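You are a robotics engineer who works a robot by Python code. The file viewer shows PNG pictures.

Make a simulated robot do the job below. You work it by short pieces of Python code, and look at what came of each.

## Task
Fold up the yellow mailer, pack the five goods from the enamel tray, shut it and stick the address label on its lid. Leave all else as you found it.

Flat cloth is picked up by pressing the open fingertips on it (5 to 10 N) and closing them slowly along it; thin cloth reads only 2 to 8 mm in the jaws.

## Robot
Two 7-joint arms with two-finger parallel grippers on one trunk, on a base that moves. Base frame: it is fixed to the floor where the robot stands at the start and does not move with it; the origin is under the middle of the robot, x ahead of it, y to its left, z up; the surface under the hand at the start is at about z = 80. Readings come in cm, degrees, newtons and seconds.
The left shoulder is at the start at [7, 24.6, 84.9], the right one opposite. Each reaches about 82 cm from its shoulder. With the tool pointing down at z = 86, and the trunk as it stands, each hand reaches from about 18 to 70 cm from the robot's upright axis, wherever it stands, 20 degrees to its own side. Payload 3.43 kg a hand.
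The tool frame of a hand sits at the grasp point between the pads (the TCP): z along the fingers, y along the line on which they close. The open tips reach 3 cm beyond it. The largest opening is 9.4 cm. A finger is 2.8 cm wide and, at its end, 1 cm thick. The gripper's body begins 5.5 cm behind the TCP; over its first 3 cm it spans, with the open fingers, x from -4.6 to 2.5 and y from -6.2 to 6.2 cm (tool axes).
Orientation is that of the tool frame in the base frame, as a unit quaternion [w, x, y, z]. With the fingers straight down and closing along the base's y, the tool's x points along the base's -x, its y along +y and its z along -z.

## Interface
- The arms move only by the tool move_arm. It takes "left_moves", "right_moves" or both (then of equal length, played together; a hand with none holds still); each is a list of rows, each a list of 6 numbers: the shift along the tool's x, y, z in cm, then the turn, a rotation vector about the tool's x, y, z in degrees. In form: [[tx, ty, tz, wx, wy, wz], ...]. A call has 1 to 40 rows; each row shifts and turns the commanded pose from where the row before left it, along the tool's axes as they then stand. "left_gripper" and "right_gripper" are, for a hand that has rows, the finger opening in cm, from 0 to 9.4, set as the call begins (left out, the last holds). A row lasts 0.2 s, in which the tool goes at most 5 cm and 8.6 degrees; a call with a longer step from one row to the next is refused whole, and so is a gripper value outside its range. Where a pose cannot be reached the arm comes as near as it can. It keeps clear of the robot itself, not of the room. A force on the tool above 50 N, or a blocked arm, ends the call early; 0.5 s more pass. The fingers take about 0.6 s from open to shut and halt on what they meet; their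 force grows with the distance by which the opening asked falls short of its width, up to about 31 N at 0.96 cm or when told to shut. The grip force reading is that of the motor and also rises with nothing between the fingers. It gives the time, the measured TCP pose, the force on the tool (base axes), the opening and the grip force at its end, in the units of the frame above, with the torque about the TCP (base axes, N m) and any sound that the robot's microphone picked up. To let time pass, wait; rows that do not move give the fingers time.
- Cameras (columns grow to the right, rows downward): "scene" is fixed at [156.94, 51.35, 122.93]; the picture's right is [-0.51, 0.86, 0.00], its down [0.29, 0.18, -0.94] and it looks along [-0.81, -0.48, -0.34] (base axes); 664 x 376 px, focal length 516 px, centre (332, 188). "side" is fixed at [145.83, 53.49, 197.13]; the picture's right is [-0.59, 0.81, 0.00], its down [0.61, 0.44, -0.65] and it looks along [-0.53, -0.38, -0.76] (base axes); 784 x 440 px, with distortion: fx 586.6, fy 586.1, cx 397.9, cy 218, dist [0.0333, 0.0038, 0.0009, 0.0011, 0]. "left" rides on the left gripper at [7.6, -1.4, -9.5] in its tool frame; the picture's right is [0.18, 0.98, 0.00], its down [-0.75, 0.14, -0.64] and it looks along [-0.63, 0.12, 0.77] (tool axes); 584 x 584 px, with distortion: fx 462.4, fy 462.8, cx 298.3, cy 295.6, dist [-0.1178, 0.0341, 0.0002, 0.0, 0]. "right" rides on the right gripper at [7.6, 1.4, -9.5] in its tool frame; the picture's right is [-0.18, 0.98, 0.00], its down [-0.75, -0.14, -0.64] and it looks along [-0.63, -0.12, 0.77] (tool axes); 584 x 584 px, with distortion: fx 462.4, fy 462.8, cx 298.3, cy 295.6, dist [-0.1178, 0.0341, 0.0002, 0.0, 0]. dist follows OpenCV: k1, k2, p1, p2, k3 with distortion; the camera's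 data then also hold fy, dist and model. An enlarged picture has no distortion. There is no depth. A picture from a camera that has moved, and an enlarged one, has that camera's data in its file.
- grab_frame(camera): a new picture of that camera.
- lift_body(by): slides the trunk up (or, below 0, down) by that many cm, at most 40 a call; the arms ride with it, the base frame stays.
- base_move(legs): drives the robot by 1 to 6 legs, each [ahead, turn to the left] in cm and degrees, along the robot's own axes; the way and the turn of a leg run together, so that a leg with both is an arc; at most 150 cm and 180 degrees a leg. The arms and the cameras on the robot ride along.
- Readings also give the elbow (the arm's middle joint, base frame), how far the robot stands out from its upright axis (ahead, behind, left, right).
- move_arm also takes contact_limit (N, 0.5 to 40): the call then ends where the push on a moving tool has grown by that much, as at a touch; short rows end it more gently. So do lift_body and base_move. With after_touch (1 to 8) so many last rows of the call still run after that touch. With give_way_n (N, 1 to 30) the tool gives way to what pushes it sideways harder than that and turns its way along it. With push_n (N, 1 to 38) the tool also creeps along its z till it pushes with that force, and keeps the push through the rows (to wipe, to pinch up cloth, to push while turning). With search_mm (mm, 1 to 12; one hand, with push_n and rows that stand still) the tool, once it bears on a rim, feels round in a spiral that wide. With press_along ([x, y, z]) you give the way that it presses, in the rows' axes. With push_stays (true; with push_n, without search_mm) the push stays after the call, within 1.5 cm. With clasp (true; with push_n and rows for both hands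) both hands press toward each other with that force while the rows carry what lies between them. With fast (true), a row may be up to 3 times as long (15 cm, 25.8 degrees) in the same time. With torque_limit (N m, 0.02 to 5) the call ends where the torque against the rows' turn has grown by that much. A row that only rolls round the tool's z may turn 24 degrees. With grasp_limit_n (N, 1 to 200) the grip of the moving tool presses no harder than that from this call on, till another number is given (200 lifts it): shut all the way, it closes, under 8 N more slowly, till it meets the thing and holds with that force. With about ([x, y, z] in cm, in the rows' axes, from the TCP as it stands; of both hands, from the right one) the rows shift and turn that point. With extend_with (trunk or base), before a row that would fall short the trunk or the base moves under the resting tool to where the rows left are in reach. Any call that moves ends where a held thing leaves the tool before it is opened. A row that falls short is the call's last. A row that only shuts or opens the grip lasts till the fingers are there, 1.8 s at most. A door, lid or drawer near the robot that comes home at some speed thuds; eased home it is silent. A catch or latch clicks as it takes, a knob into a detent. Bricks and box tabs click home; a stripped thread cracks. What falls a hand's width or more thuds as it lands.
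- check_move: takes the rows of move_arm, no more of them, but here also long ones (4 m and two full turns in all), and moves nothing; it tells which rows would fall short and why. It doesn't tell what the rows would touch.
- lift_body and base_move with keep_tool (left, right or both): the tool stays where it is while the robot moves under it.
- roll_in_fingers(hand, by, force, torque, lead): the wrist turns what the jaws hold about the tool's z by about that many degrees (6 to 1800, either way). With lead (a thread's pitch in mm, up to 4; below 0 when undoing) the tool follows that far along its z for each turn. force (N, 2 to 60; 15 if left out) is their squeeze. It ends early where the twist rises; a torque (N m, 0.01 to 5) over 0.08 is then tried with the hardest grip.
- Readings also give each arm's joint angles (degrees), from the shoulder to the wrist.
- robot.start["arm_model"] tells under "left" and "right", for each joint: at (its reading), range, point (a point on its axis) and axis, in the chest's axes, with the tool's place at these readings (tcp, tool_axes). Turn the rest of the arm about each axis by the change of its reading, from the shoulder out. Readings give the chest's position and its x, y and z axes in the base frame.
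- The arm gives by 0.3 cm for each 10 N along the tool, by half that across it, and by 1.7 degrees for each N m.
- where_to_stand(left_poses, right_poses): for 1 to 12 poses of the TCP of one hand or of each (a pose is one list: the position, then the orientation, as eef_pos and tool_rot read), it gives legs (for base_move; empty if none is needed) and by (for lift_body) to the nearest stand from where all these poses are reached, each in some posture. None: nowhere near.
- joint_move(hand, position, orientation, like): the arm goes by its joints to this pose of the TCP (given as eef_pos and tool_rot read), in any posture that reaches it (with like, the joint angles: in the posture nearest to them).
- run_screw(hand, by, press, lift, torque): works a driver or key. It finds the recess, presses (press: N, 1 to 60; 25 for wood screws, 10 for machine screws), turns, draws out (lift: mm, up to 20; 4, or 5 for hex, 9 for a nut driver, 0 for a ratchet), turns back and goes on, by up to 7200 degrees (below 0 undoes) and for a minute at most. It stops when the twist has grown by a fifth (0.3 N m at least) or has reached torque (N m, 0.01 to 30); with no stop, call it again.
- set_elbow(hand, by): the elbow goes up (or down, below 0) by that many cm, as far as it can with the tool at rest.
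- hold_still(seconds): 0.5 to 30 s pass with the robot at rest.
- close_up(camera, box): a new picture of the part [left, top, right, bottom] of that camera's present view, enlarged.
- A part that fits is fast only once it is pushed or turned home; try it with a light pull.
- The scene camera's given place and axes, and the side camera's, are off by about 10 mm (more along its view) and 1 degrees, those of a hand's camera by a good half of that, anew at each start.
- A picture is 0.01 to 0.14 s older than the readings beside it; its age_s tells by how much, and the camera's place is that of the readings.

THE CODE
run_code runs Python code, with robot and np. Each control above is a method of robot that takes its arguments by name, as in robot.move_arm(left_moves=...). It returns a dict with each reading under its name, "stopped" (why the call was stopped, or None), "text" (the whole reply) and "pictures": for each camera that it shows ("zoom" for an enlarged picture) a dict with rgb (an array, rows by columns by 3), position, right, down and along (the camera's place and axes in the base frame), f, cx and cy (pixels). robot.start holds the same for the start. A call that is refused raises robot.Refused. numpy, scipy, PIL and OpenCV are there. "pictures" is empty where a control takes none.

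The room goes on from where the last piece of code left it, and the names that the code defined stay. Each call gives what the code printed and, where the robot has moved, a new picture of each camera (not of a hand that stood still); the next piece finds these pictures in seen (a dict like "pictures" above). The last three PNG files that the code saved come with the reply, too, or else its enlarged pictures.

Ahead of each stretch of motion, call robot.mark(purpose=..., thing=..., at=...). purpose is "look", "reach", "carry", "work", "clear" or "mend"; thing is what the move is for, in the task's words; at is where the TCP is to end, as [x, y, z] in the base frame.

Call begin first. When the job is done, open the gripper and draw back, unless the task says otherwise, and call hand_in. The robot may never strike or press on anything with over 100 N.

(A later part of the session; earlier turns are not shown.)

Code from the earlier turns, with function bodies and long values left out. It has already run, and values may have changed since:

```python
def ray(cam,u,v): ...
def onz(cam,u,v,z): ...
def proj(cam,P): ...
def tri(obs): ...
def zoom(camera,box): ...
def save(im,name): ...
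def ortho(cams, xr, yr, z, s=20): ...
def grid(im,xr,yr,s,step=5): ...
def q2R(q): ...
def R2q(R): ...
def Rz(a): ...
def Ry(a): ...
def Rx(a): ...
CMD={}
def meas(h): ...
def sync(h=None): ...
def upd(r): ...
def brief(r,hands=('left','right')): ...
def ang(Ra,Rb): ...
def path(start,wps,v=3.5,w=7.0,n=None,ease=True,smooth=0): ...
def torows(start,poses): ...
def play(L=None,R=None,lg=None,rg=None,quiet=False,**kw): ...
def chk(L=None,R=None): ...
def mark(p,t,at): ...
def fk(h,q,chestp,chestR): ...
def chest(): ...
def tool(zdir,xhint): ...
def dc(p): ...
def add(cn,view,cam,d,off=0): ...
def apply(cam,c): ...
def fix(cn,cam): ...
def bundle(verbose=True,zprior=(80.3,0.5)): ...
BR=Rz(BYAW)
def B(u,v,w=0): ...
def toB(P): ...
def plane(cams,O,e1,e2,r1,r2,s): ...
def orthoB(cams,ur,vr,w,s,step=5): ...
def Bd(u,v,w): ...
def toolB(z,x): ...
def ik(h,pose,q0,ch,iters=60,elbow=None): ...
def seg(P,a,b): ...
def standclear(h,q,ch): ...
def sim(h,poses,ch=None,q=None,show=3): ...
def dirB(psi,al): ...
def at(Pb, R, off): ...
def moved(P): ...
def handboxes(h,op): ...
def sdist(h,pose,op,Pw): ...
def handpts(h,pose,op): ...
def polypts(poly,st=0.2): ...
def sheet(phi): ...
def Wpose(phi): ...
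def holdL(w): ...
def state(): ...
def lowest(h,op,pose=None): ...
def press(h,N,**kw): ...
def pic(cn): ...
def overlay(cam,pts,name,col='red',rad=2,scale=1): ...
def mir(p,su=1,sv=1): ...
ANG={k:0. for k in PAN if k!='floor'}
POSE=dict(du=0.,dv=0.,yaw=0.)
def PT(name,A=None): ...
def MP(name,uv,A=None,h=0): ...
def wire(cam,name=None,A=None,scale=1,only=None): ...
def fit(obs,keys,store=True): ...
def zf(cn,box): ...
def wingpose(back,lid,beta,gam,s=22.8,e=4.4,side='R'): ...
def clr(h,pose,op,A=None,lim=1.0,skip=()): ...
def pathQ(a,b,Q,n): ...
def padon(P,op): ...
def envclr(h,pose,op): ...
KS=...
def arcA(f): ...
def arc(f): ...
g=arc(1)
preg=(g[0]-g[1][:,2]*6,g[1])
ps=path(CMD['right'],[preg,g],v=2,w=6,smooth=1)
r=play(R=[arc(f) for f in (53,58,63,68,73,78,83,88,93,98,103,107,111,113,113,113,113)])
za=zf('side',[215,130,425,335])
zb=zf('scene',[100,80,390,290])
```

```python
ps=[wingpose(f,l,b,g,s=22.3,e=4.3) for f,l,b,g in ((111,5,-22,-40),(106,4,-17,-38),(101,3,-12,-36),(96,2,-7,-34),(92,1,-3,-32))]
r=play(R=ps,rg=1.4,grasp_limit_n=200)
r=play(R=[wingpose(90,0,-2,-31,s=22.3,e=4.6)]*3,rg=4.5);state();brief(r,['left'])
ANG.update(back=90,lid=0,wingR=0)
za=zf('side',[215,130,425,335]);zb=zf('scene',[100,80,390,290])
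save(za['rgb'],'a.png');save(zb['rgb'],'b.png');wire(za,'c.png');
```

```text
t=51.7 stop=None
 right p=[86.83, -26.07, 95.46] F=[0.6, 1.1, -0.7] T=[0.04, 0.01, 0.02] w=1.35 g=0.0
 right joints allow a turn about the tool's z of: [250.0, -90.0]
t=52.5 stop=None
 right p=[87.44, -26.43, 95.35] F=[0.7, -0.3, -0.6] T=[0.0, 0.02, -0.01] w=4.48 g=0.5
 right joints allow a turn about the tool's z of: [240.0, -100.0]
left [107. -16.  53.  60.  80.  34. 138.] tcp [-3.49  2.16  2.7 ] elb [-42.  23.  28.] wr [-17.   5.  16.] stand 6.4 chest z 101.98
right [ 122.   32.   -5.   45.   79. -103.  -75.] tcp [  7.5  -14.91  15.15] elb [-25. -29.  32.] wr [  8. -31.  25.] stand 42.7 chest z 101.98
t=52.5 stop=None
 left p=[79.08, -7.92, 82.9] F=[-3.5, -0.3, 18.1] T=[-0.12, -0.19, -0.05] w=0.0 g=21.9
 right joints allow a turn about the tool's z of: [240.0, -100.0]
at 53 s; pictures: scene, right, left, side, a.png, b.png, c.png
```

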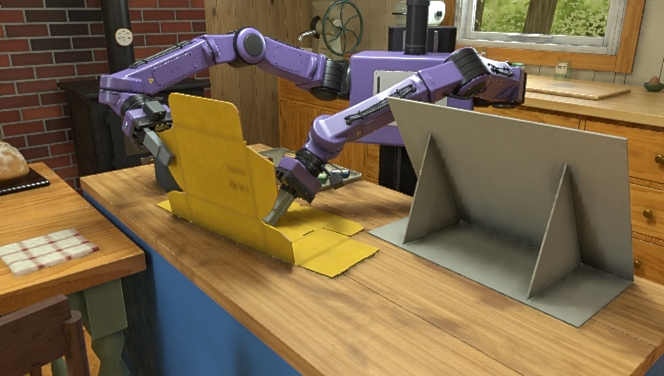

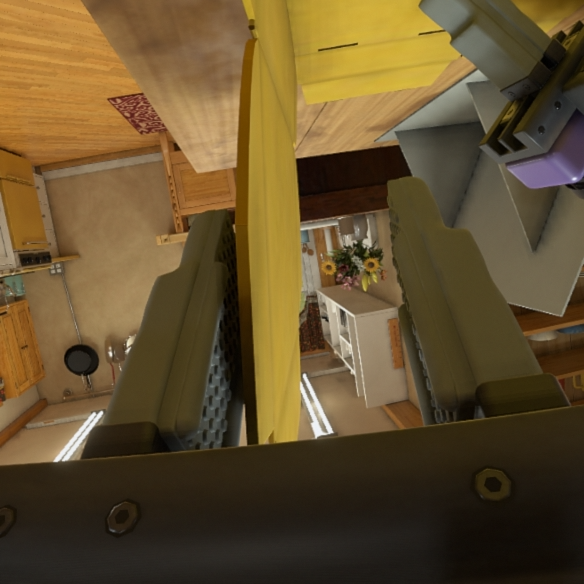

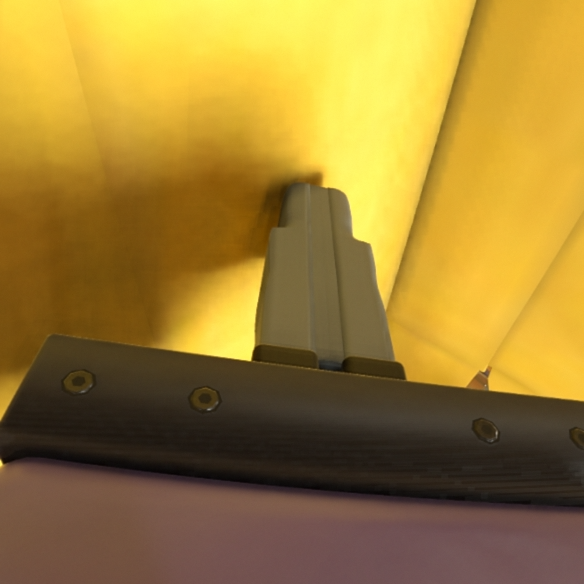

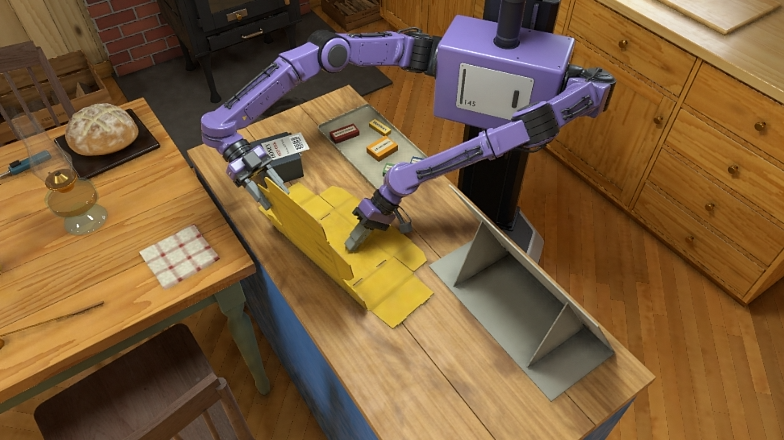

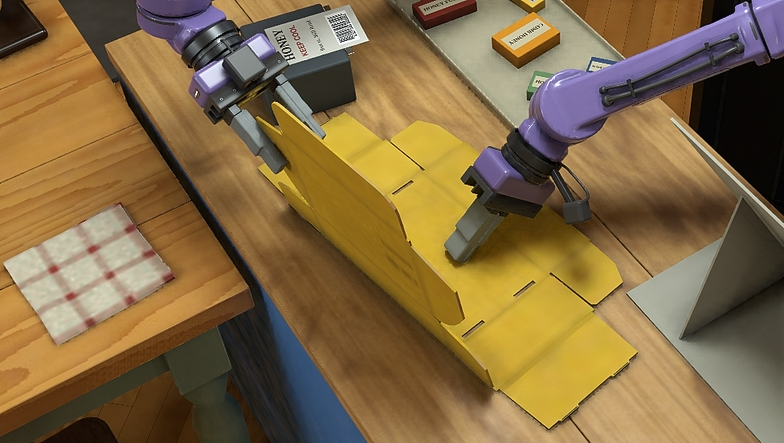

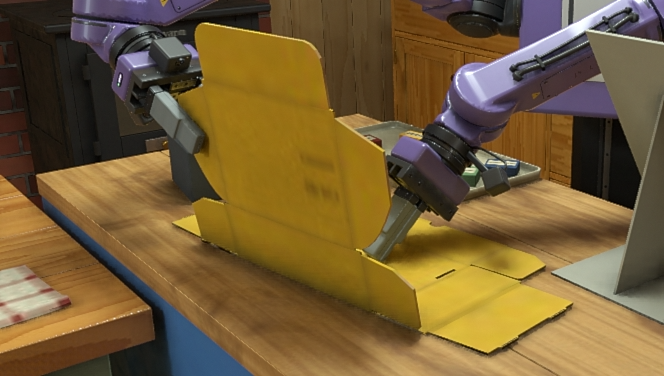

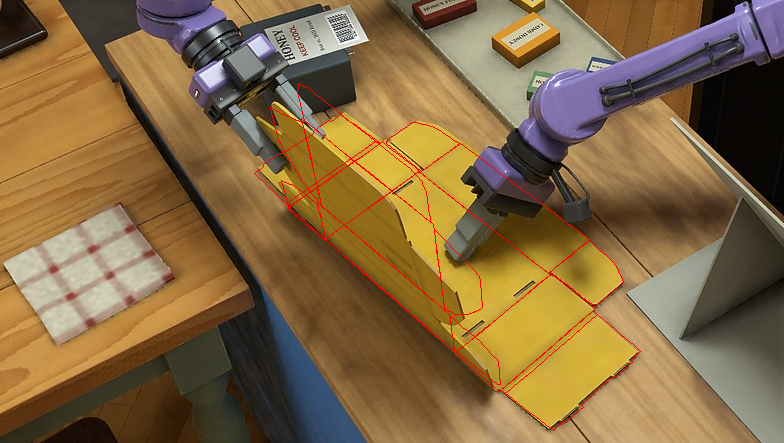

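```python
obs=[(za,'floor',(-3.89,-10.62),(402,186)),(za,'floor',(-3.89,10.62),(524,288)),(za,'floor',(3.89,10.62),(473,328)),(zb,'floor',(-3.89,10.62),(445,273)),
 (za,'wingR',(25.75,-16.25),(257,118)),(zb,'wingR',(25.75,-16.25),(178,95)),
 (za,'lid',(28.55,10.3),(409,241)),(zb,'lid',(28.55,10.3),(332,110)),(zb,'lid',(14.4,10.3),(359,249)),(zb,'lid',(14.4,-10.3),(224,201)),
 (za,'wingL',(25.75,16.25),(457,292)),(zb,'wingL',(25.75,16.25),(384,151)),(za,'wingL',(20.5,16.25),(463,319)),(zb,'ebL',(12.4,17.95),(415,290)),(za,'ebL',(12.4,17.95),(489,361)),(za,'inL',(-6.8,25.55),(637,353)),(za,'inL',(6.8,25.55),(548,428))]
ANG.update(back=82)
fit(obs,['du','dv','yaw','back','lid','wingR','wingL','ebL'])
r=upd(robot.hold_still(seconds=1.5));brief(r)
for f in (120,125,130,135):
    for l in (0,-6):
        print(f,l,clr('left',meas('left'),0,{**ANG,**POSE,'back':f,'lid':l},4,skip=['floor','front']))
```

```text
{'du': -0.21, 'dv': -0.28, 'yaw': -0.82, 'back': 80.04, 'lid': 3.1, 'wingR': 4.26, 'wingL': 0.84, 'ebL': 1.84} res [-0.  1. -0. -0. -0.  0. -1.  1. -1. -3. -0.  0. -0. -0.  1.  2. -4. -0.  3.  1. -1. -1. -0.  1.  1. -0.  1. -3. -0.  5.  1. -2.  1.  1.]
t=54.0 stop=None
 left p=[79.08, -7.92, 82.9] F=[-2.4, -0.3, 17.8] T=[-0.11, -0.21, -0.06] w=0.0 g=21.3
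 right p=[87.45, -26.43, 95.37] F=[0.8, -0.5, -0.3] T=[-0.02, 0.0, -0.01] w=4.48 g=0.2
120 0 {'lid': ('body', 3.03)}
120 -6 {'lid': ('body', 3.77)}
125 0 {'lid': ('body', 1.79), 'tuck': ('body2', 3.59)}
125 -6 {'lid': ('body', 2.55)}
130 0 {'lid': ('body', 0.54), 'tuck': ('body2', 1.89)}
130 -6 {'lid': ('body', 1.31), 'tuck': ('body2', 3.24)}
135 0 {'lid': ('body', -0.65), 'tuck': ('body2', 0.51), 'wingL': ('wrist', 2.94)}
135 -6 {'lid': ('body', 0.06), 'tuck': ('body2', 1.57), 'wingL': ('wrist', 3.77)}
at 54 s; pictures: scene, side
```

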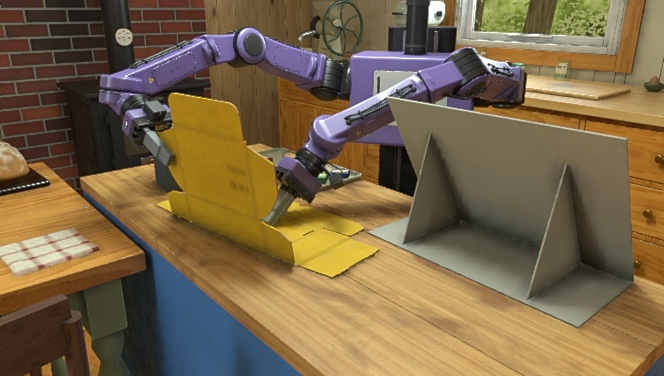

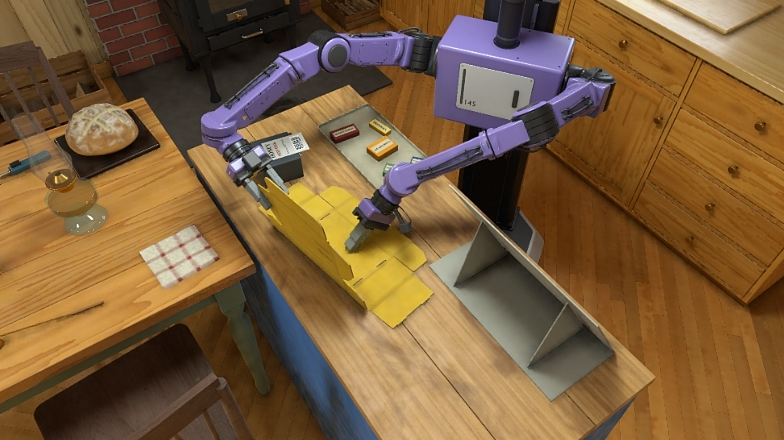

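```python
RH2=toolB(dirB(-12,43),[0.2,1,0])
def holdL2(w): return at([-5.2,2,w],RH2,[0,0,3])
def arc2A(f): return {**ANG,**POSE,'back':f,'lid':np.interp(f,[80,110,137],[3,4,5]),'wingR':np.interp(f,[80,110,137],[2,-12,-22])}
def arc2(f):
    A=arc2A(f);return wingpose(f,A['lid'],A['wingR'],-46,s=21.2,e=3.9)
for f in (80,95,110,120,130,137,140):
    print(f,clr('right',arc2(f),0.6,arc2A(f),1.5),envclr('right',arc2(f),0.6),clr('left',holdL2(0.6),0,arc2A(f),3,skip=['floor']))
sync('right')
sim('right',path(CMD['right'],[arc2(80)])+[arc2(f) for f in range(85,141,5)],show=4)
sim('left',[holdL2(0.6)])
print(chk(R=path(CMD['right'],[arc2(80)])+[arc2(f) for f in range(85,141,5)]))
```

```text
80 {'lid': ('fm0', 0.86), 'wingR': ('fm1', 0.3)} tab 10.7(fm0) disp 7.9(cam) {'front': ('fm0', 0.73)}
95 {'lid': ('fp0', 0.86), 'wingR': ('fm2', 0.3)} tab 10.8(fp0) disp 6.5(cam) {'front': ('fm0', 0.73)}
110 {'lid': ('fp0', 0.86), 'wingR': ('fp2', 0.3)} tab 10.0(fp0) disp 5.6(cam) {'front': ('fm0', 0.73)}
120 {'lid': ('fm0', 0.86), 'wingR': ('fp2', 0.3)} tab 9.1(fp0) disp 5.0(cam) {'front': ('fm0', 0.73)}
130 {'lid': ('fp0', 0.86), 'wingR': ('fp2', 0.3)} tab 8.1(fp0) disp 4.5(cam) {'front': ('fm0', 0.73), 'lid': ('body', 2.8)}
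137 {'lid': ('fp0', 0.86), 'wingR': ('fp2', 0.3)} tab 7.2(fp0) disp 4.1(cam) {'front': ('fm0', 0.73), 'lid': ('body', 0.36), 'tuck': ('body2', 0.67)}
140 {'lid': ('fm0', 0.86), 'wingR': ('fm2', 0.3)} tab 6.8(fp0) disp 3.7(cam) {'front': ('fm0', 0.73), 'lid': ('body', -0.53), 'tuck': ('body2', -0.43)}
3 [ 115.   26.   -8.   31.   74. -108.  -57.] err 0.00 stand 41.1 elb [-24. -26.  30.] wr [ 10. -28.  28.] d 61.7
7 [ 137.   21.  -18.   70.   68.  -81. -102.] err 0.00 stand 40.0 elb [-29. -26.  40.] wr [  3. -27.  28.] d 54.7
11 [ 150.   19.  -21.   94.   69.  -59. -141.] err 0.00 stand 38.3 elb [-33. -27.  44.] wr [ -5. -27.  26.] d 47.2
15 [ 165.   42.  -13.  113.   41.  -21. -171.] err 0.02 stand 36.3 elb [-36. -38.  41.] wr [-12. -26.  22.] d 39.7
0 [115. -14.  50.  76.  67.  31. 160.] err 0.00 stand 7.8 elb [-44.  24.  32.] wr [-21.   5.  16.] d 53.0
every row is in reach
at 54 s; pictures: scene, side
```

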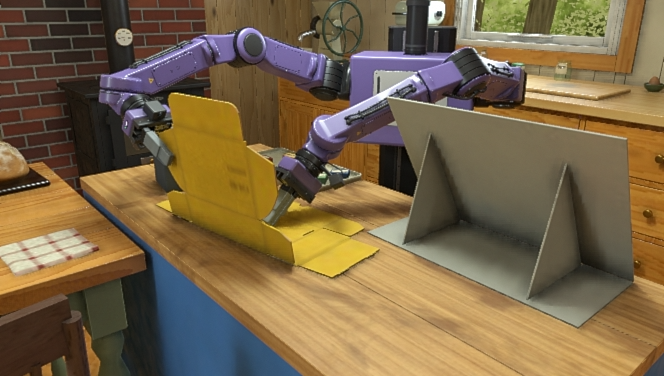

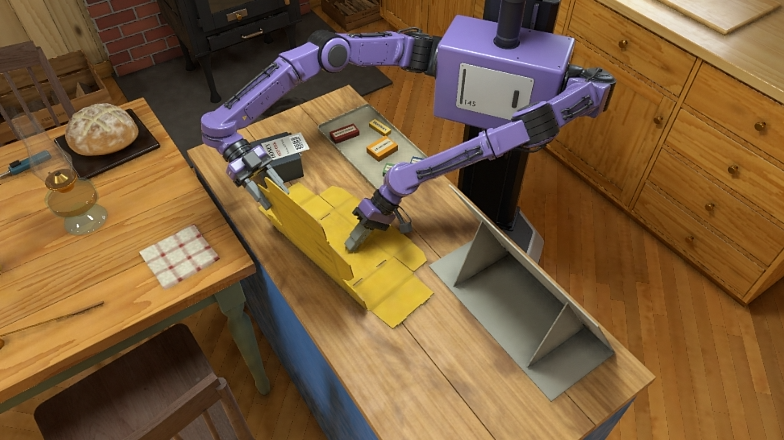

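```python
def arc2(f):
    A=arc2A(f);return wingpose(f,A['lid'],A['wingR'],np.interp(f,[80,137],[-36,-42]),s=21.2,e=3.9)
print(envclr('right',arc2(137),0.6))
mark('work','yellow mailer',arc2(137)[0])
g=arc2(84)
l0=CMD['left'];l1=(l0[0]+[0,0,1.2],l0[1])
pl=path(l0,[l1,holdL2(1.7),holdL2(0.8)],n=7)
r=play(L=pl,R=path(CMD['right'],[g],n=4),rg=2.0)
r=play(R=[g],rg=0)
r=press('left',24)
r=play(R=[arc2(f) for f in (87,92,97,102,107,112,117,121,125,125,125,125)]);state();brief(r,['left'])
ANG.update({k:arc2A(125)[k] for k in('back','lid','wingR')})
za=zf('side',[215,130,425,335]);zb=zf('scene',[100,80,390,290])
wire(za,'a.png');wire(zb,'b.png');
```

```text
tab 7.2(fp0) disp 3.8(cam)
  ! left off by [ 0.26  0.03 -0.26] 0.3 deg
t=56.6 stop=None
 left p=[75.57, -7.03, 82.79] F=[4.8, 0.1, 15.6] T=[-0.05, -0.33, 0.03] w=0.0 g=21.3
 right p=[87.95, -26.08, 94.19] F=[-0.3, -0.5, -0.9] T=[0.03, -0.03, 0.03] w=1.96 g=0.2
 left joints allow a turn about the tool's z of: [100.0, -80.0] | right joints allow a turn about the tool's z of: [240.0, -100.0]
t=57.2 stop=None
 right p=[87.7, -26.05, 94.23] F=[-2.6, -0.4, 0.1] T=[0.07, 0.4, 0.14] w=0.66 g=30.9
 right joints allow a turn about the tool's z of: [240.0, -100.0]
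t=58.0 stop=None
 left p=[75.45, -7.09, 82.66] F=[5.7, 0.4, 21.3] T=[-0.12, -0.47, 0.04] w=0.0 g=20.8
 left joints allow a turn about the tool's z of: [90.0, -80.0]
  ! right off by [-0.39  0.21  1.13] 1.6 deg
t=60.5 stop=None
 right p=[79.13, -24.31, 93.28] F=[-6.2, 5.6, 21.7] T=[0.52, -0.29, -0.05] w=0.66 g=31.5
 right joints allow a turn about the tool's z of: [320.0, -20.0]
left [109. -10.  56.  75.  57.  37. 157.] tcp [-7.12  2.49  2.54] elb [-43.  26.  30.] wr [-21.   6.  15.] stand 7.1 chest z 102.09
right [ 151.   20.  -22.   96.   77.  -64. -152.] tcp [ -1.03 -14.04  13.08] elb [-33. -27.  44.] wr [ -6. -28.  25.] stand 38.2 chest z 102.09
t=60.5 stop=None
 left p=[75.54, -7.06, 82.74] F=[11.8, -2.9, 24.6] T=[-0.19, -0.65, 0.06] w=0.0 g=21.7
 right joints allow a turn about the tool's z of: [320.0, -20.0]
at 61 s; pictures: scene, right, left, side, a.png, b.png
```

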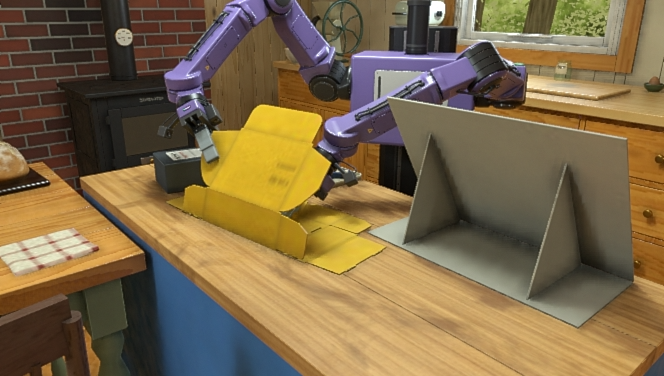

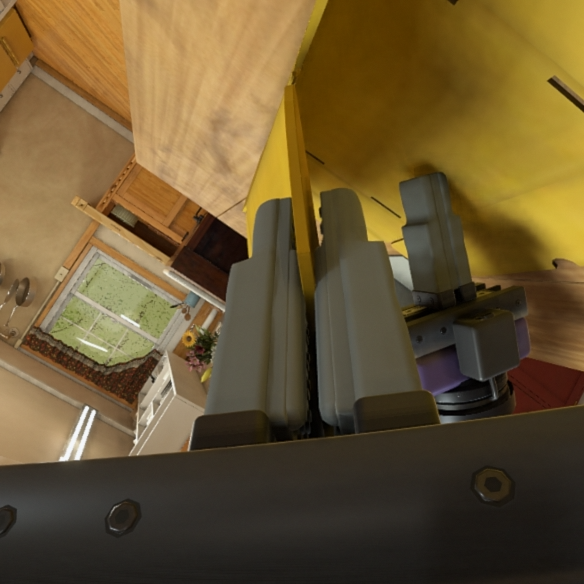

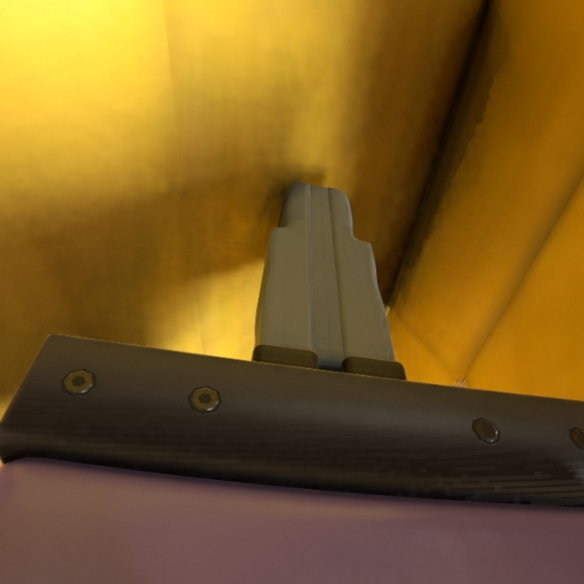

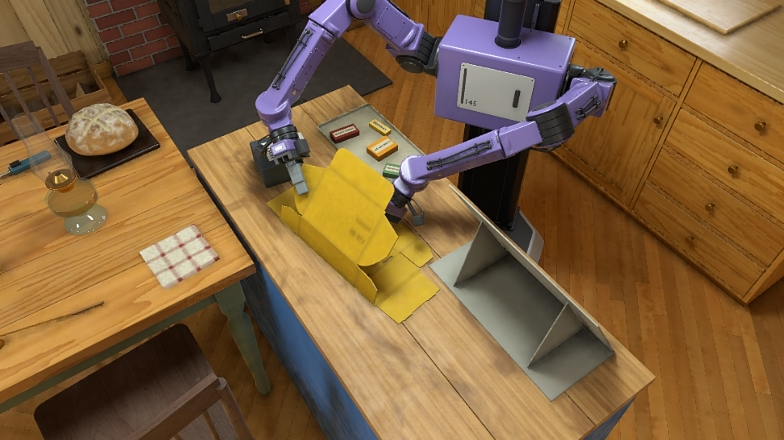

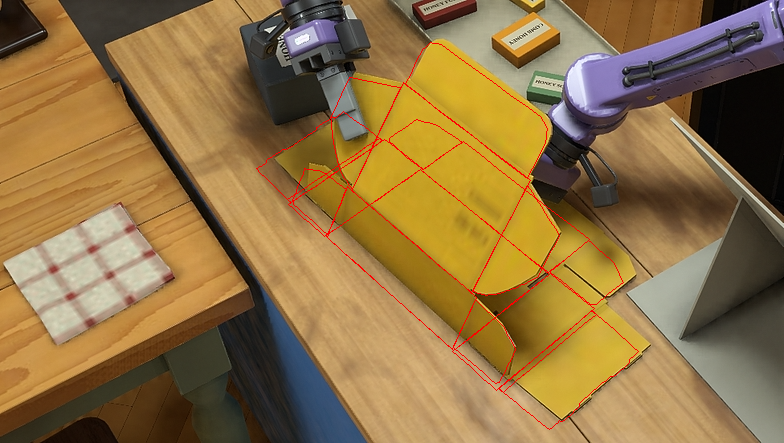

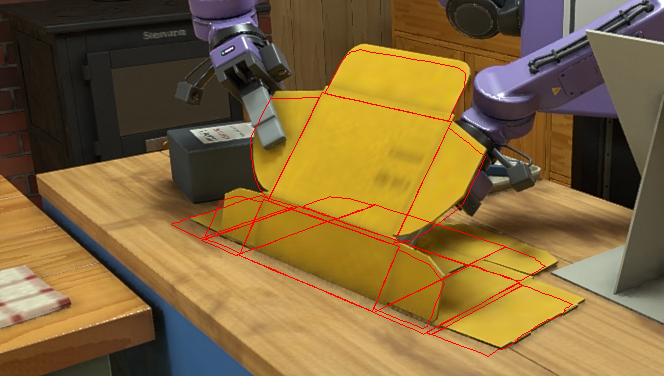

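```python
za=zf('side',[255,140,445,330]);zb=zf('scene',[150,95,400,285])
save(za['rgb'],'a.png');save(zb['rgb'],'b.png')
```

```text
at 61 s; pictures: a.png, b.png
```

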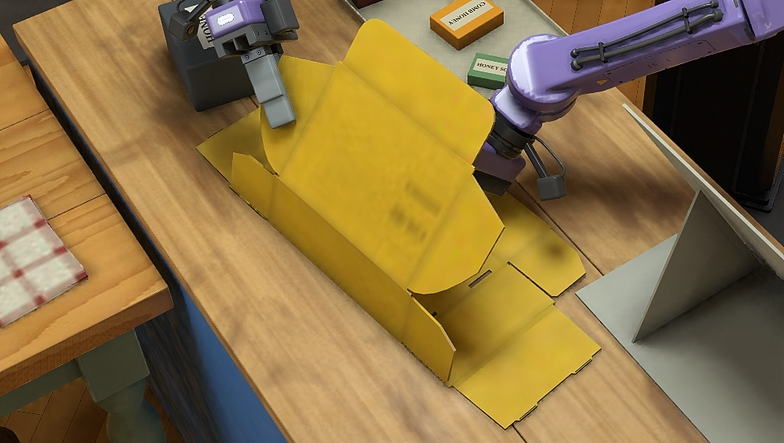

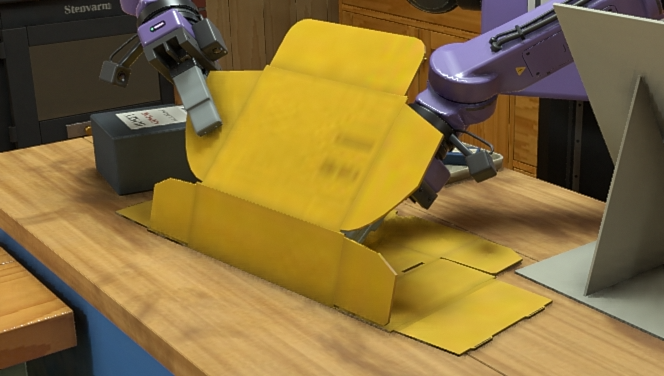

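```python
obs=[(za,'floor',(-3.89,10.62),(480,278)),(zb,'floor',(-3.89,10.62),(412,267)),(za,'floor',(-7.5,11.1),(509,262)),
 (za,'inL',(-6.8,25.55),(601,348)),(za,'inL',(6.8,25.55),(506,427)),(za,'inR',(6.8,-25.55),(196,147)),(zb,'inR',(6.8,-25.55),(117,210)),(zb,'inL',(6.8,25.55),(459,353)),
 (za,'wingR',(25.75,-16.25),(285,56)),(zb,'wingR',(25.75,-16.25),(207,71)),
 (za,'lid',(28.55,10.3),(473,166)),(zb,'lid',(28.55,10.3),(406,97)),(za,'lid',(28.55,-10.3),(340,61)),(zb,'lid',(28.55,-10.3),(267,65)),(zb,'lid',(14.4,10.3),(341,231)),(za,'lid',(14.4,10.3),(409,290)),(zb,'lid',(14.4,-10.3),(201,182)),
 (za,'wingL',(25.75,16.25),(504,227)),(zb,'ebL',(12.4,17.95),(397,274)),(za,'ebL',(12.4,17.95),(455,350)),(za,'ebR',(12.4,-17.95),(234,153)),(zb,'ebR',(12.4,-17.95),(155,183))]
fit(obs,['du','dv','yaw','back','lid','wingR','wingL','ebL','ebR'])
wire(za,'a.png');wire(zb,'b.png');
print(clr('left',meas('left'),0,lim=3),clr('right',meas('right'),0.65,lim=2))
R,t=PT('wingR');print('tcp in wing frame',(toB(meas('right')[0])-t)@R, (BR@R).T@meas('right')[1])
```

```text
{'du': -2.42, 'dv': 0.05, 'yaw': -1.82, 'back': 104.07, 'lid': 27.31, 'wingR': -15.75, 'wingL': 0.08, 'ebL': -1.37, 'ebR': -1.27} res [ 1. -0.  1.  0. -0. -0.  2. -1. -0.  3. -0. -0. -1.  2.  0.  3. -4. -3.  3.  0.  2.  2.  2.  0. -2. -2. -1.  0. -1. -1. -1. -2.  1. -1. -0.  0. -0.
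  0.  1.  0. -1. -2.  0.  1.]
{'floor': ('fm0', -0.23), 'front': ('body', 1.4)} {'lid': ('fp0', 0.88), 'wingR': ('fp2', 0.09)}
tcp in wing frame [ 21.39 -14.23  -0.15] [[-0.78  0.01 -0.63]
 [-0.63 -0.03  0.78]
 [-0.01  1.    0.03]]
at 61 s; pictures: a.png, b.png
```

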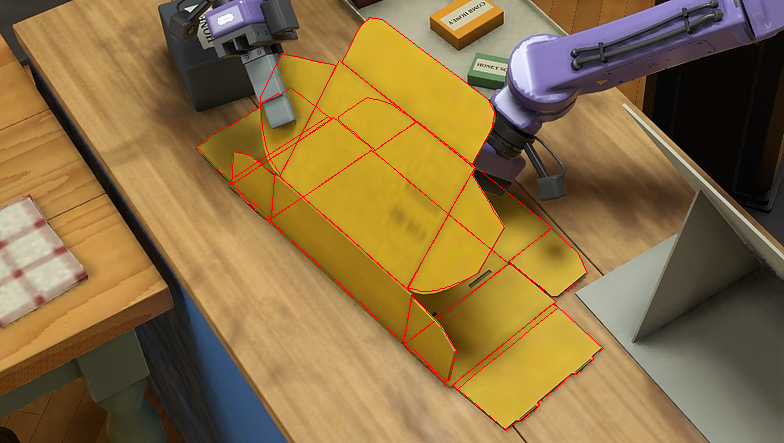

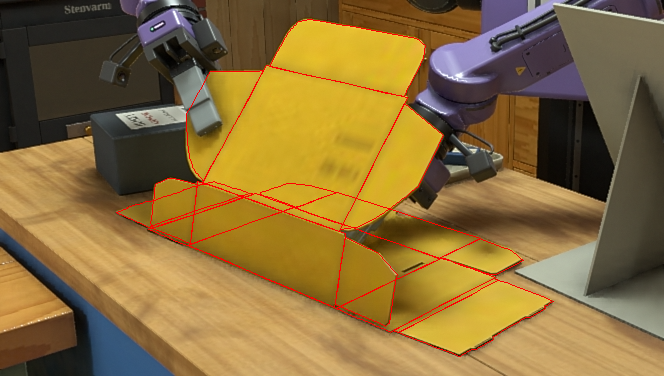

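```python
def wp(b,l,be=-16,g=-39): return wingpose(b,l,be,g,s=21.4,e=4.0)
for b,l in ((115,14),(125,3),(135,-5)):
    A={**ANG,**POSE,'back':b,'lid':l,'wingR':-16};print(clr('left',meas('left'),0,A,3,skip=['floor','front']),envclr('right',wp(b,l),0.6))
mark('mend','yellow mailer',wp(125,3)[0])
r=play(R=[wp(106,24),wp(110,20),wp(115,14),wp(120,8),wp(125,3)]+[wp(125,3)]*3);state();brief(r,['left'])
ANG.update(back=125,lid=3,wingR=-16)
za=zf('side',[255,140,445,330]);zb=zf('scene',[150,95,400,285])
wire(za,'a.png');wire(zb,'b.png');
```

```text
{} tab 9.5(fp0) disp 4.1(cam)
{'lid': ('body', 2.98)} tab 8.9(fp0) disp 3.5(cam)
{'lid': ('body', 1.47), 'tuck': ('body2', 2.82)} tab 8.0(fp0) disp 2.6(cam)
t=62.2 stop=None
 right p=[77.23, -24.09, 92.45] F=[5.6, 0.5, -0.7] T=[-0.09, -0.28, -0.22] w=0.65 g=31.6
 right joints allow a turn about the tool's z of: [320.0, -20.0]
left [110.  -9.  56.  76.  58.  37. 156.] tcp [-7.38  2.51  2.54] elb [-43.  26.  30.] wr [-21.   5.  15.] stand 6.9 chest z 101.82
right [ 155.   20.  -23.  102.   77.  -61. -153.] tcp [ -2.94 -14.11  12.25] elb [-34. -28.  45.] wr [ -8. -28.  24.] stand 38.1 chest z 101.82
t=62.2 stop=None
 left p=[75.29, -7.0, 82.74] F=[0.7, -1.0, 25.1] T=[-0.12, -0.36, -0.12] w=0.0 g=21.8
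 right joints allow a turn about the tool's z of: [320.0, -20.0]
at 62 s; pictures: scene, right, side, a.png, b.png
```

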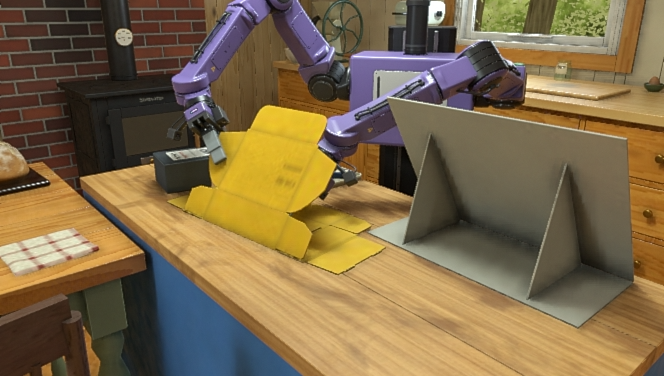

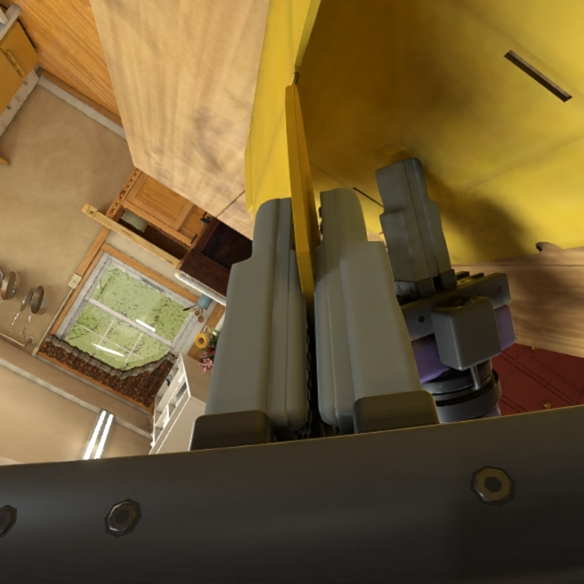

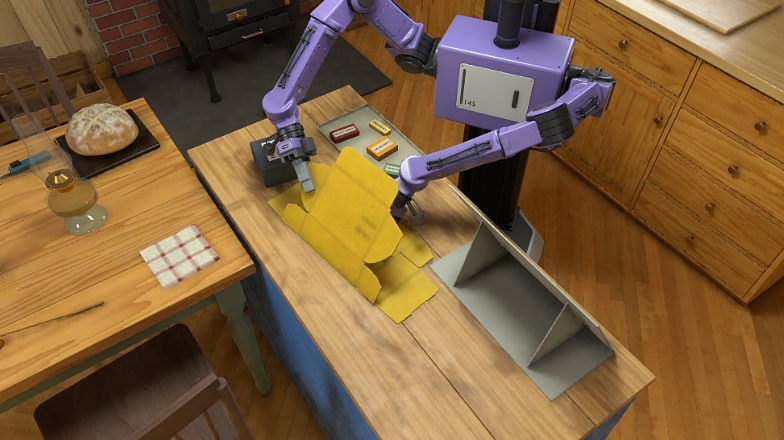

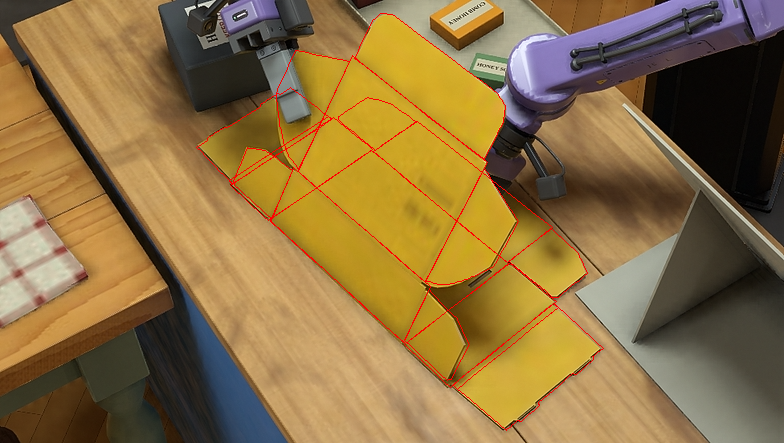

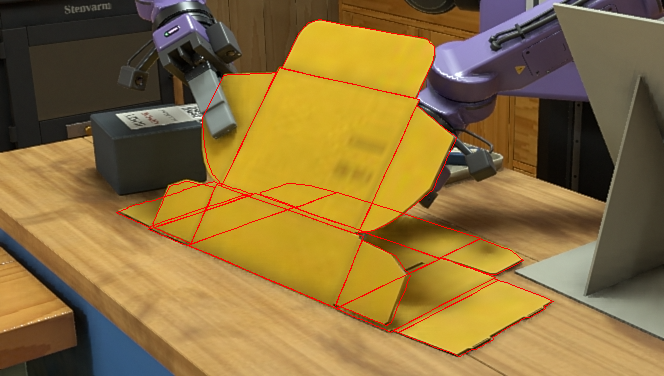

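```python
mark('work','yellow mailer',wp(132,-5)[0])
r=play(R=[wp(128,-1),wp(132,-6)]+[wp(132,-6)]*4)
ps=[wingpose(f,l,b,g,s=21.4,e=4.2) for f,l,b,g in ((128,-2,-15,-39),(122,3,-13,-39),(116,5,-11,-38),(110,5,-8,-37),(104,4,-5,-36))]
r=play(R=ps)
ps=[wingpose(f,l,b,g,s=21.6,e=4.6) for f,l,b,g in ((99,3,-3,-35),(94,2,-1,-34),(90,0,0,-33),(90,0,0,-33))]
r=play(R=ps,rg=5.5);state();brief(r,['left'])
ANG.update(back=90,lid=0,wingR=0)
za=zf('side',[235,140,445,330]);zb=zf('scene',[130,80,400,285])
save(za['rgb'],'a.png');save(zb['rgb'],'b.png');wire(za,'c.png');
```

```text
t=63.5 stop=None
 right p=[76.72, -24.02, 92.21] F=[4.7, -0.4, 2.2] T=[-0.13, -0.47, -0.31] w=0.65 g=30.2
 right joints allow a turn about the tool's z of: [320.0, -20.0]
t=65.3 stop=None
 right p=[80.84, -24.9, 94.03] F=[1.6, 1.2, 0.7] T=[-0.6, 0.03, -0.26] w=0.65 g=30.9
 right joints allow a turn about the tool's z of: [290.0, -60.0]
t=67.5 stop=None
 right p=[84.44, -26.17, 94.75] F=[-0.4, 0.0, 0.1] T=[0.03, 0.02, 0.04] w=5.51 g=0.1
 right joints allow a turn about the tool's z of: [250.0, -90.0]
left [110. -10.  56.  76.  58.  38. 156.] tcp [-7.4   2.51  2.55] elb [-43.  26.  30.] wr [-21.   5.  15.] stand 7.2 chest z 102.0
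right [134.  30. -13.  64.  76. -92. -86.] tcp [  4.5  -15.1   14.55] elb [-27. -29.  37.] wr [  4. -31.  25.] stand 41.3 chest z 102.0
t=67.5 stop=None
 left p=[75.27, -7.0, 82.75] F=[1.6, -0.3, 23.7] T=[-0.13, -0.4, 0.01] w=0.0 g=21.1
 right joints allow a turn about the tool's z of: [250.0, -90.0]
at 68 s; pictures: scene, right, side, a.png, b.png, c.png
```

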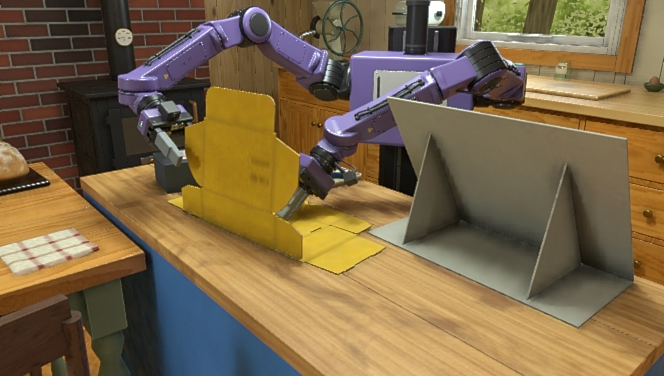

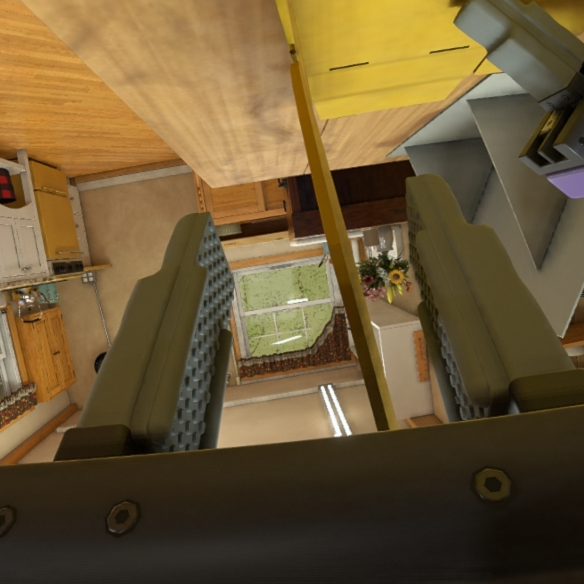

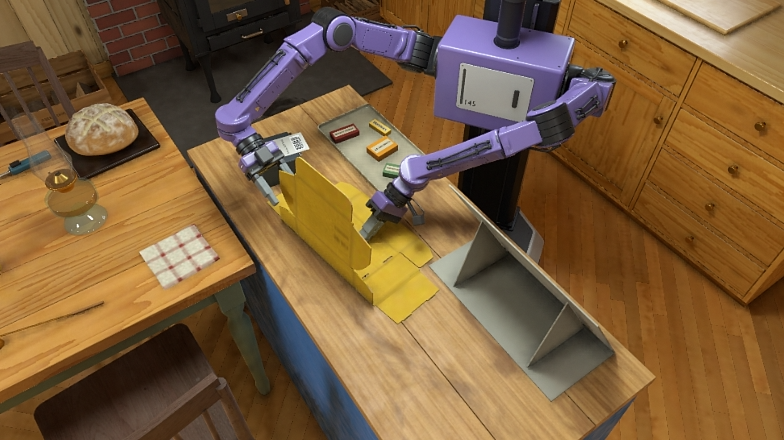

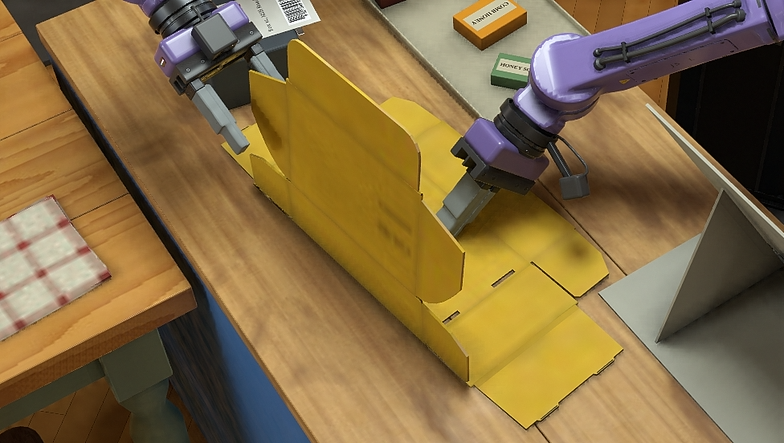

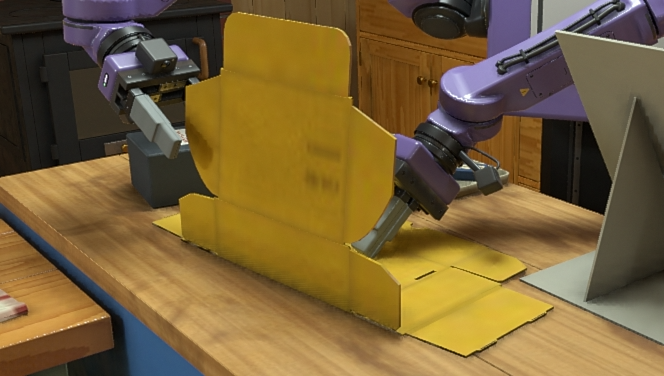

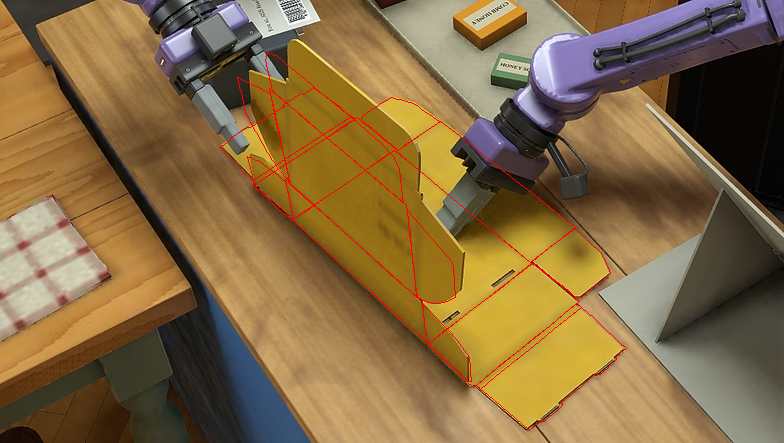

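```python
obs=[(za,'floor',(-3.89,10.62),(503,277)),(za,'floor',(3.89,10.62),(451,316)),(zb,'floor',(-3.89,10.62),(425,275)),(za,'floor',(-7.5,11.1),(532,262)),
 (za,'inL',(-6.8,25.55),(623,348)),(za,'inL',(6.8,25.55),(529,428)),(za,'inR',(6.8,-25.55),(221,145)),(zb,'inR',(6.8,-25.55),(152,221)),(zb,'inL',(6.8,25.55),(466,355)),
 (za,'wingR',(25.75,-16.25),(250,70)),(zb,'wingR',(25.75,-16.25),(187,87)),
 (za,'lid',(28.55,10.3),(421,194)),(zb,'lid',(28.55,10.3),(351,98)),(zb,'lid',(28.55,-10.3),(222,69)),(zb,'lid',(14.4,10.3),(347,244)),(za,'lid',(14.4,10.3),(419,298)),(zb,'lid',(14.4,-10.3),(217,197)),(za,'lid',(14.4,-10.3),(288,180)),
 (za,'wingL',(25.75,16.25),(464,252)),(zb,'wingL',(25.75,16.25),(394,137)),(zb,'ebL',(12.4,17.95),(400,285)),(za,'ebL',(12.4,17.95),(468,356)),(za,'ebR',(12.4,-17.95),(251,156)),(zb,'ebR',(12.4,-17.95),(179,200))]
fit(obs,['du','dv','yaw','back','lid','wingR','wingL','ebL','ebR'])
```

```text
{'du': -2.6, 'dv': -0.04, 'yaw': -2.17, 'back': 90.07, 'lid': 7.06, 'wingR': -0.72, 'wingL': -0.37, 'ebL': -2.0, 'ebR': -0.57} res [ 1.  0. -2.  3.  1. -0.  0. -1.  3. -1. -1.  1. -0. -0. -0.  2.  1.  2. -1. -1. -0. -0.  1.  0.  1.  1. -2.  0. -2. -1. -2. -2.  1. -0.  2. -0. -0.
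  1.  2.  3. -0. -0.  0.  0. -2. -2.  0. -1.]
at 68 s; pictures: none, as the robot has not moved
```

```python
def wq(b,l,e=4.1): return wingpose(b,l,-1,-33,s=21.6,e=e)
seq=[wq(92,3),wq(96,-3),wq(101,-10),wq(106,-17),wq(111,-24),wq(115,-30),wq(117,-33)]
sync('right')
sim('right',[wq(90,7)]+seq,show=4)
print(clr('left',meas('left'),0,{**ANG,**POSE,'back':117,'lid':-33},3,skip=['floor','front']))
mark('work','yellow mailer',seq[-1][0])
r=play(R=path(CMD['right'],[wq(90,7)],n=3),rg=1.6)
r=play(R=[wq(90,7)],rg=0)
r=play(R=seq+[seq[-1]]*3);brief(r,['left'])
ANG.update(back=117,lid=-33,wingR=-1)
za=zf('side',[235,140,445,330]);wire(za,'a.png');
```

```text
3 [138.  28. -15.  71.  75. -89. -90.] err 0.01 stand 40.3 elb [-28. -29.  39.] wr [  2. -30.  25.] d 54.2
7 [136.  29. -14.  70.  75. -93. -83.] err 0.00 stand 40.2 elb [-28. -29.  38.] wr [  3. -30.  24.] d 54.5
{}
t=68.6 stop=None
 right p=[83.37, -25.48, 94.43] F=[0.5, -0.2, -0.5] T=[0.02, 0.01, 0.01] w=1.61 g=0.2
 right joints allow a turn about the tool's z of: [270.0, -70.0]
t=69.2 stop=None
 right p=[83.4, -25.48, 94.43] F=[0.5, -0.3, 1.0] T=[-0.01, -0.12, -0.04] w=0.62 g=30.8
 right joints allow a turn about the tool's z of: [270.0, -70.0]
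t=71.3 stop=None
 right p=[82.03, -25.19, 93.88] F=[5.7, -2.8, 0.9] T=[-0.05, -0.74, -0.26] w=0.7 g=31.2
 right joints allow a turn about the tool's z of: [250.0, -90.0]
t=71.3 stop=None
 left p=[75.26, -7.0, 82.75] F=[0.5, 2.0, 25.3] T=[-0.13, -0.39, -0.05] w=0.0 g=21.6
 right joints allow a turn about the tool's z of: [250.0, -90.0]
at 71 s; pictures: scene, right, side, a.png
```

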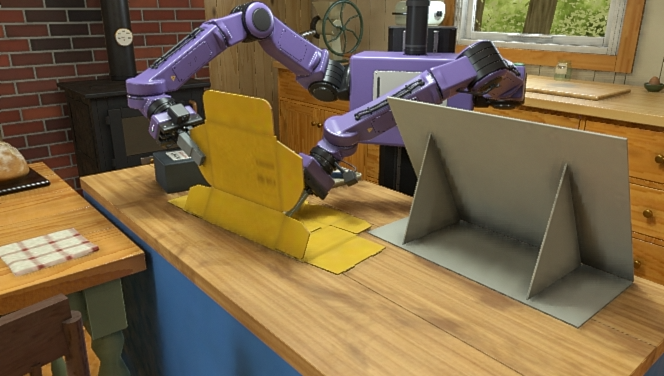

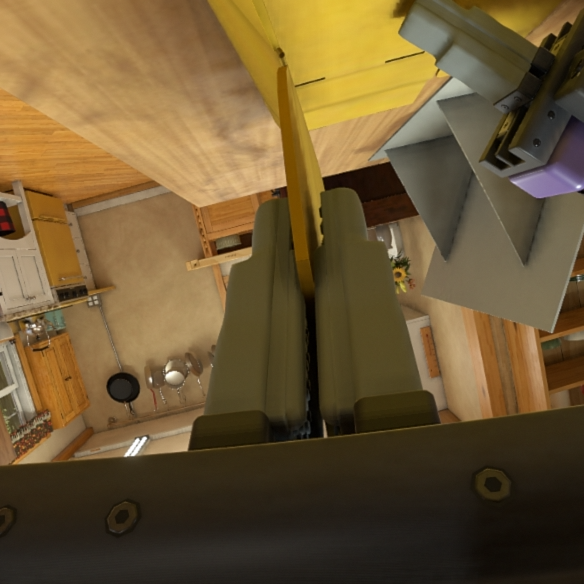

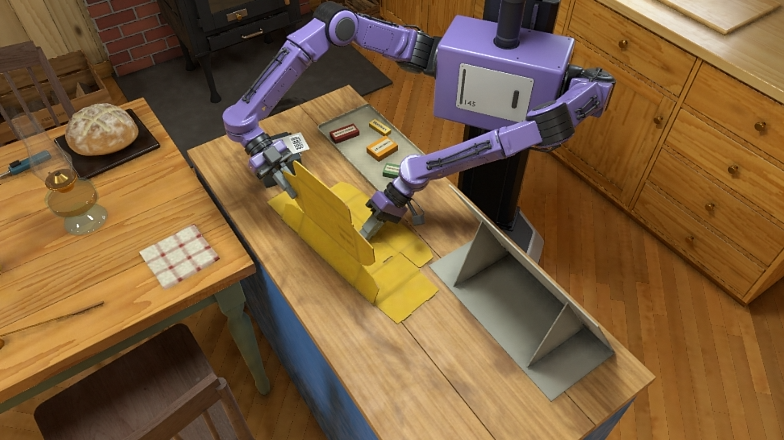

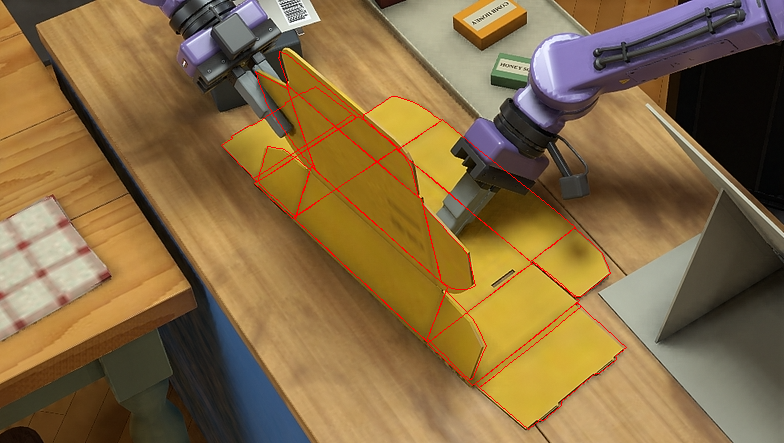

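```python
mark('clear','yellow mailer',wq(90,-5,4.8)[0])
r=play(R=[wq(113,-28),wq(107,-21),wq(101,-15),wq(96,-10)])
r=play(R=[wq(92,-7,4.5),wq(90,-5,4.8),wq(90,-5,4.8)],rg=4.0)
ANG.update(back=90,lid=-5,wingR=-1)
za=zf('side',[235,140,445,330]);zb=zf('scene',[130,80,400,285])
wire(za,'a.png');wire(zb,'b.png');
```

```text
t=72.6 stop=None
 right p=[84.11, -25.53, 94.37] F=[1.1, -1.1, 0.2] T=[-0.04, -0.11, -0.01] w=0.64 g=30.9
 right joints allow a turn about the tool's z of: [250.0, -90.0]
t=73.3 stop=None
 right p=[84.61, -26.24, 94.48] F=[-0.5, 0.0, -0.3] T=[0.03, 0.01, -0.02] w=4.03 g=0.0
 right joints allow a turn about the tool's z of: [250.0, -100.0]
at 73 s; pictures: scene, right, side, a.png, b.png
```

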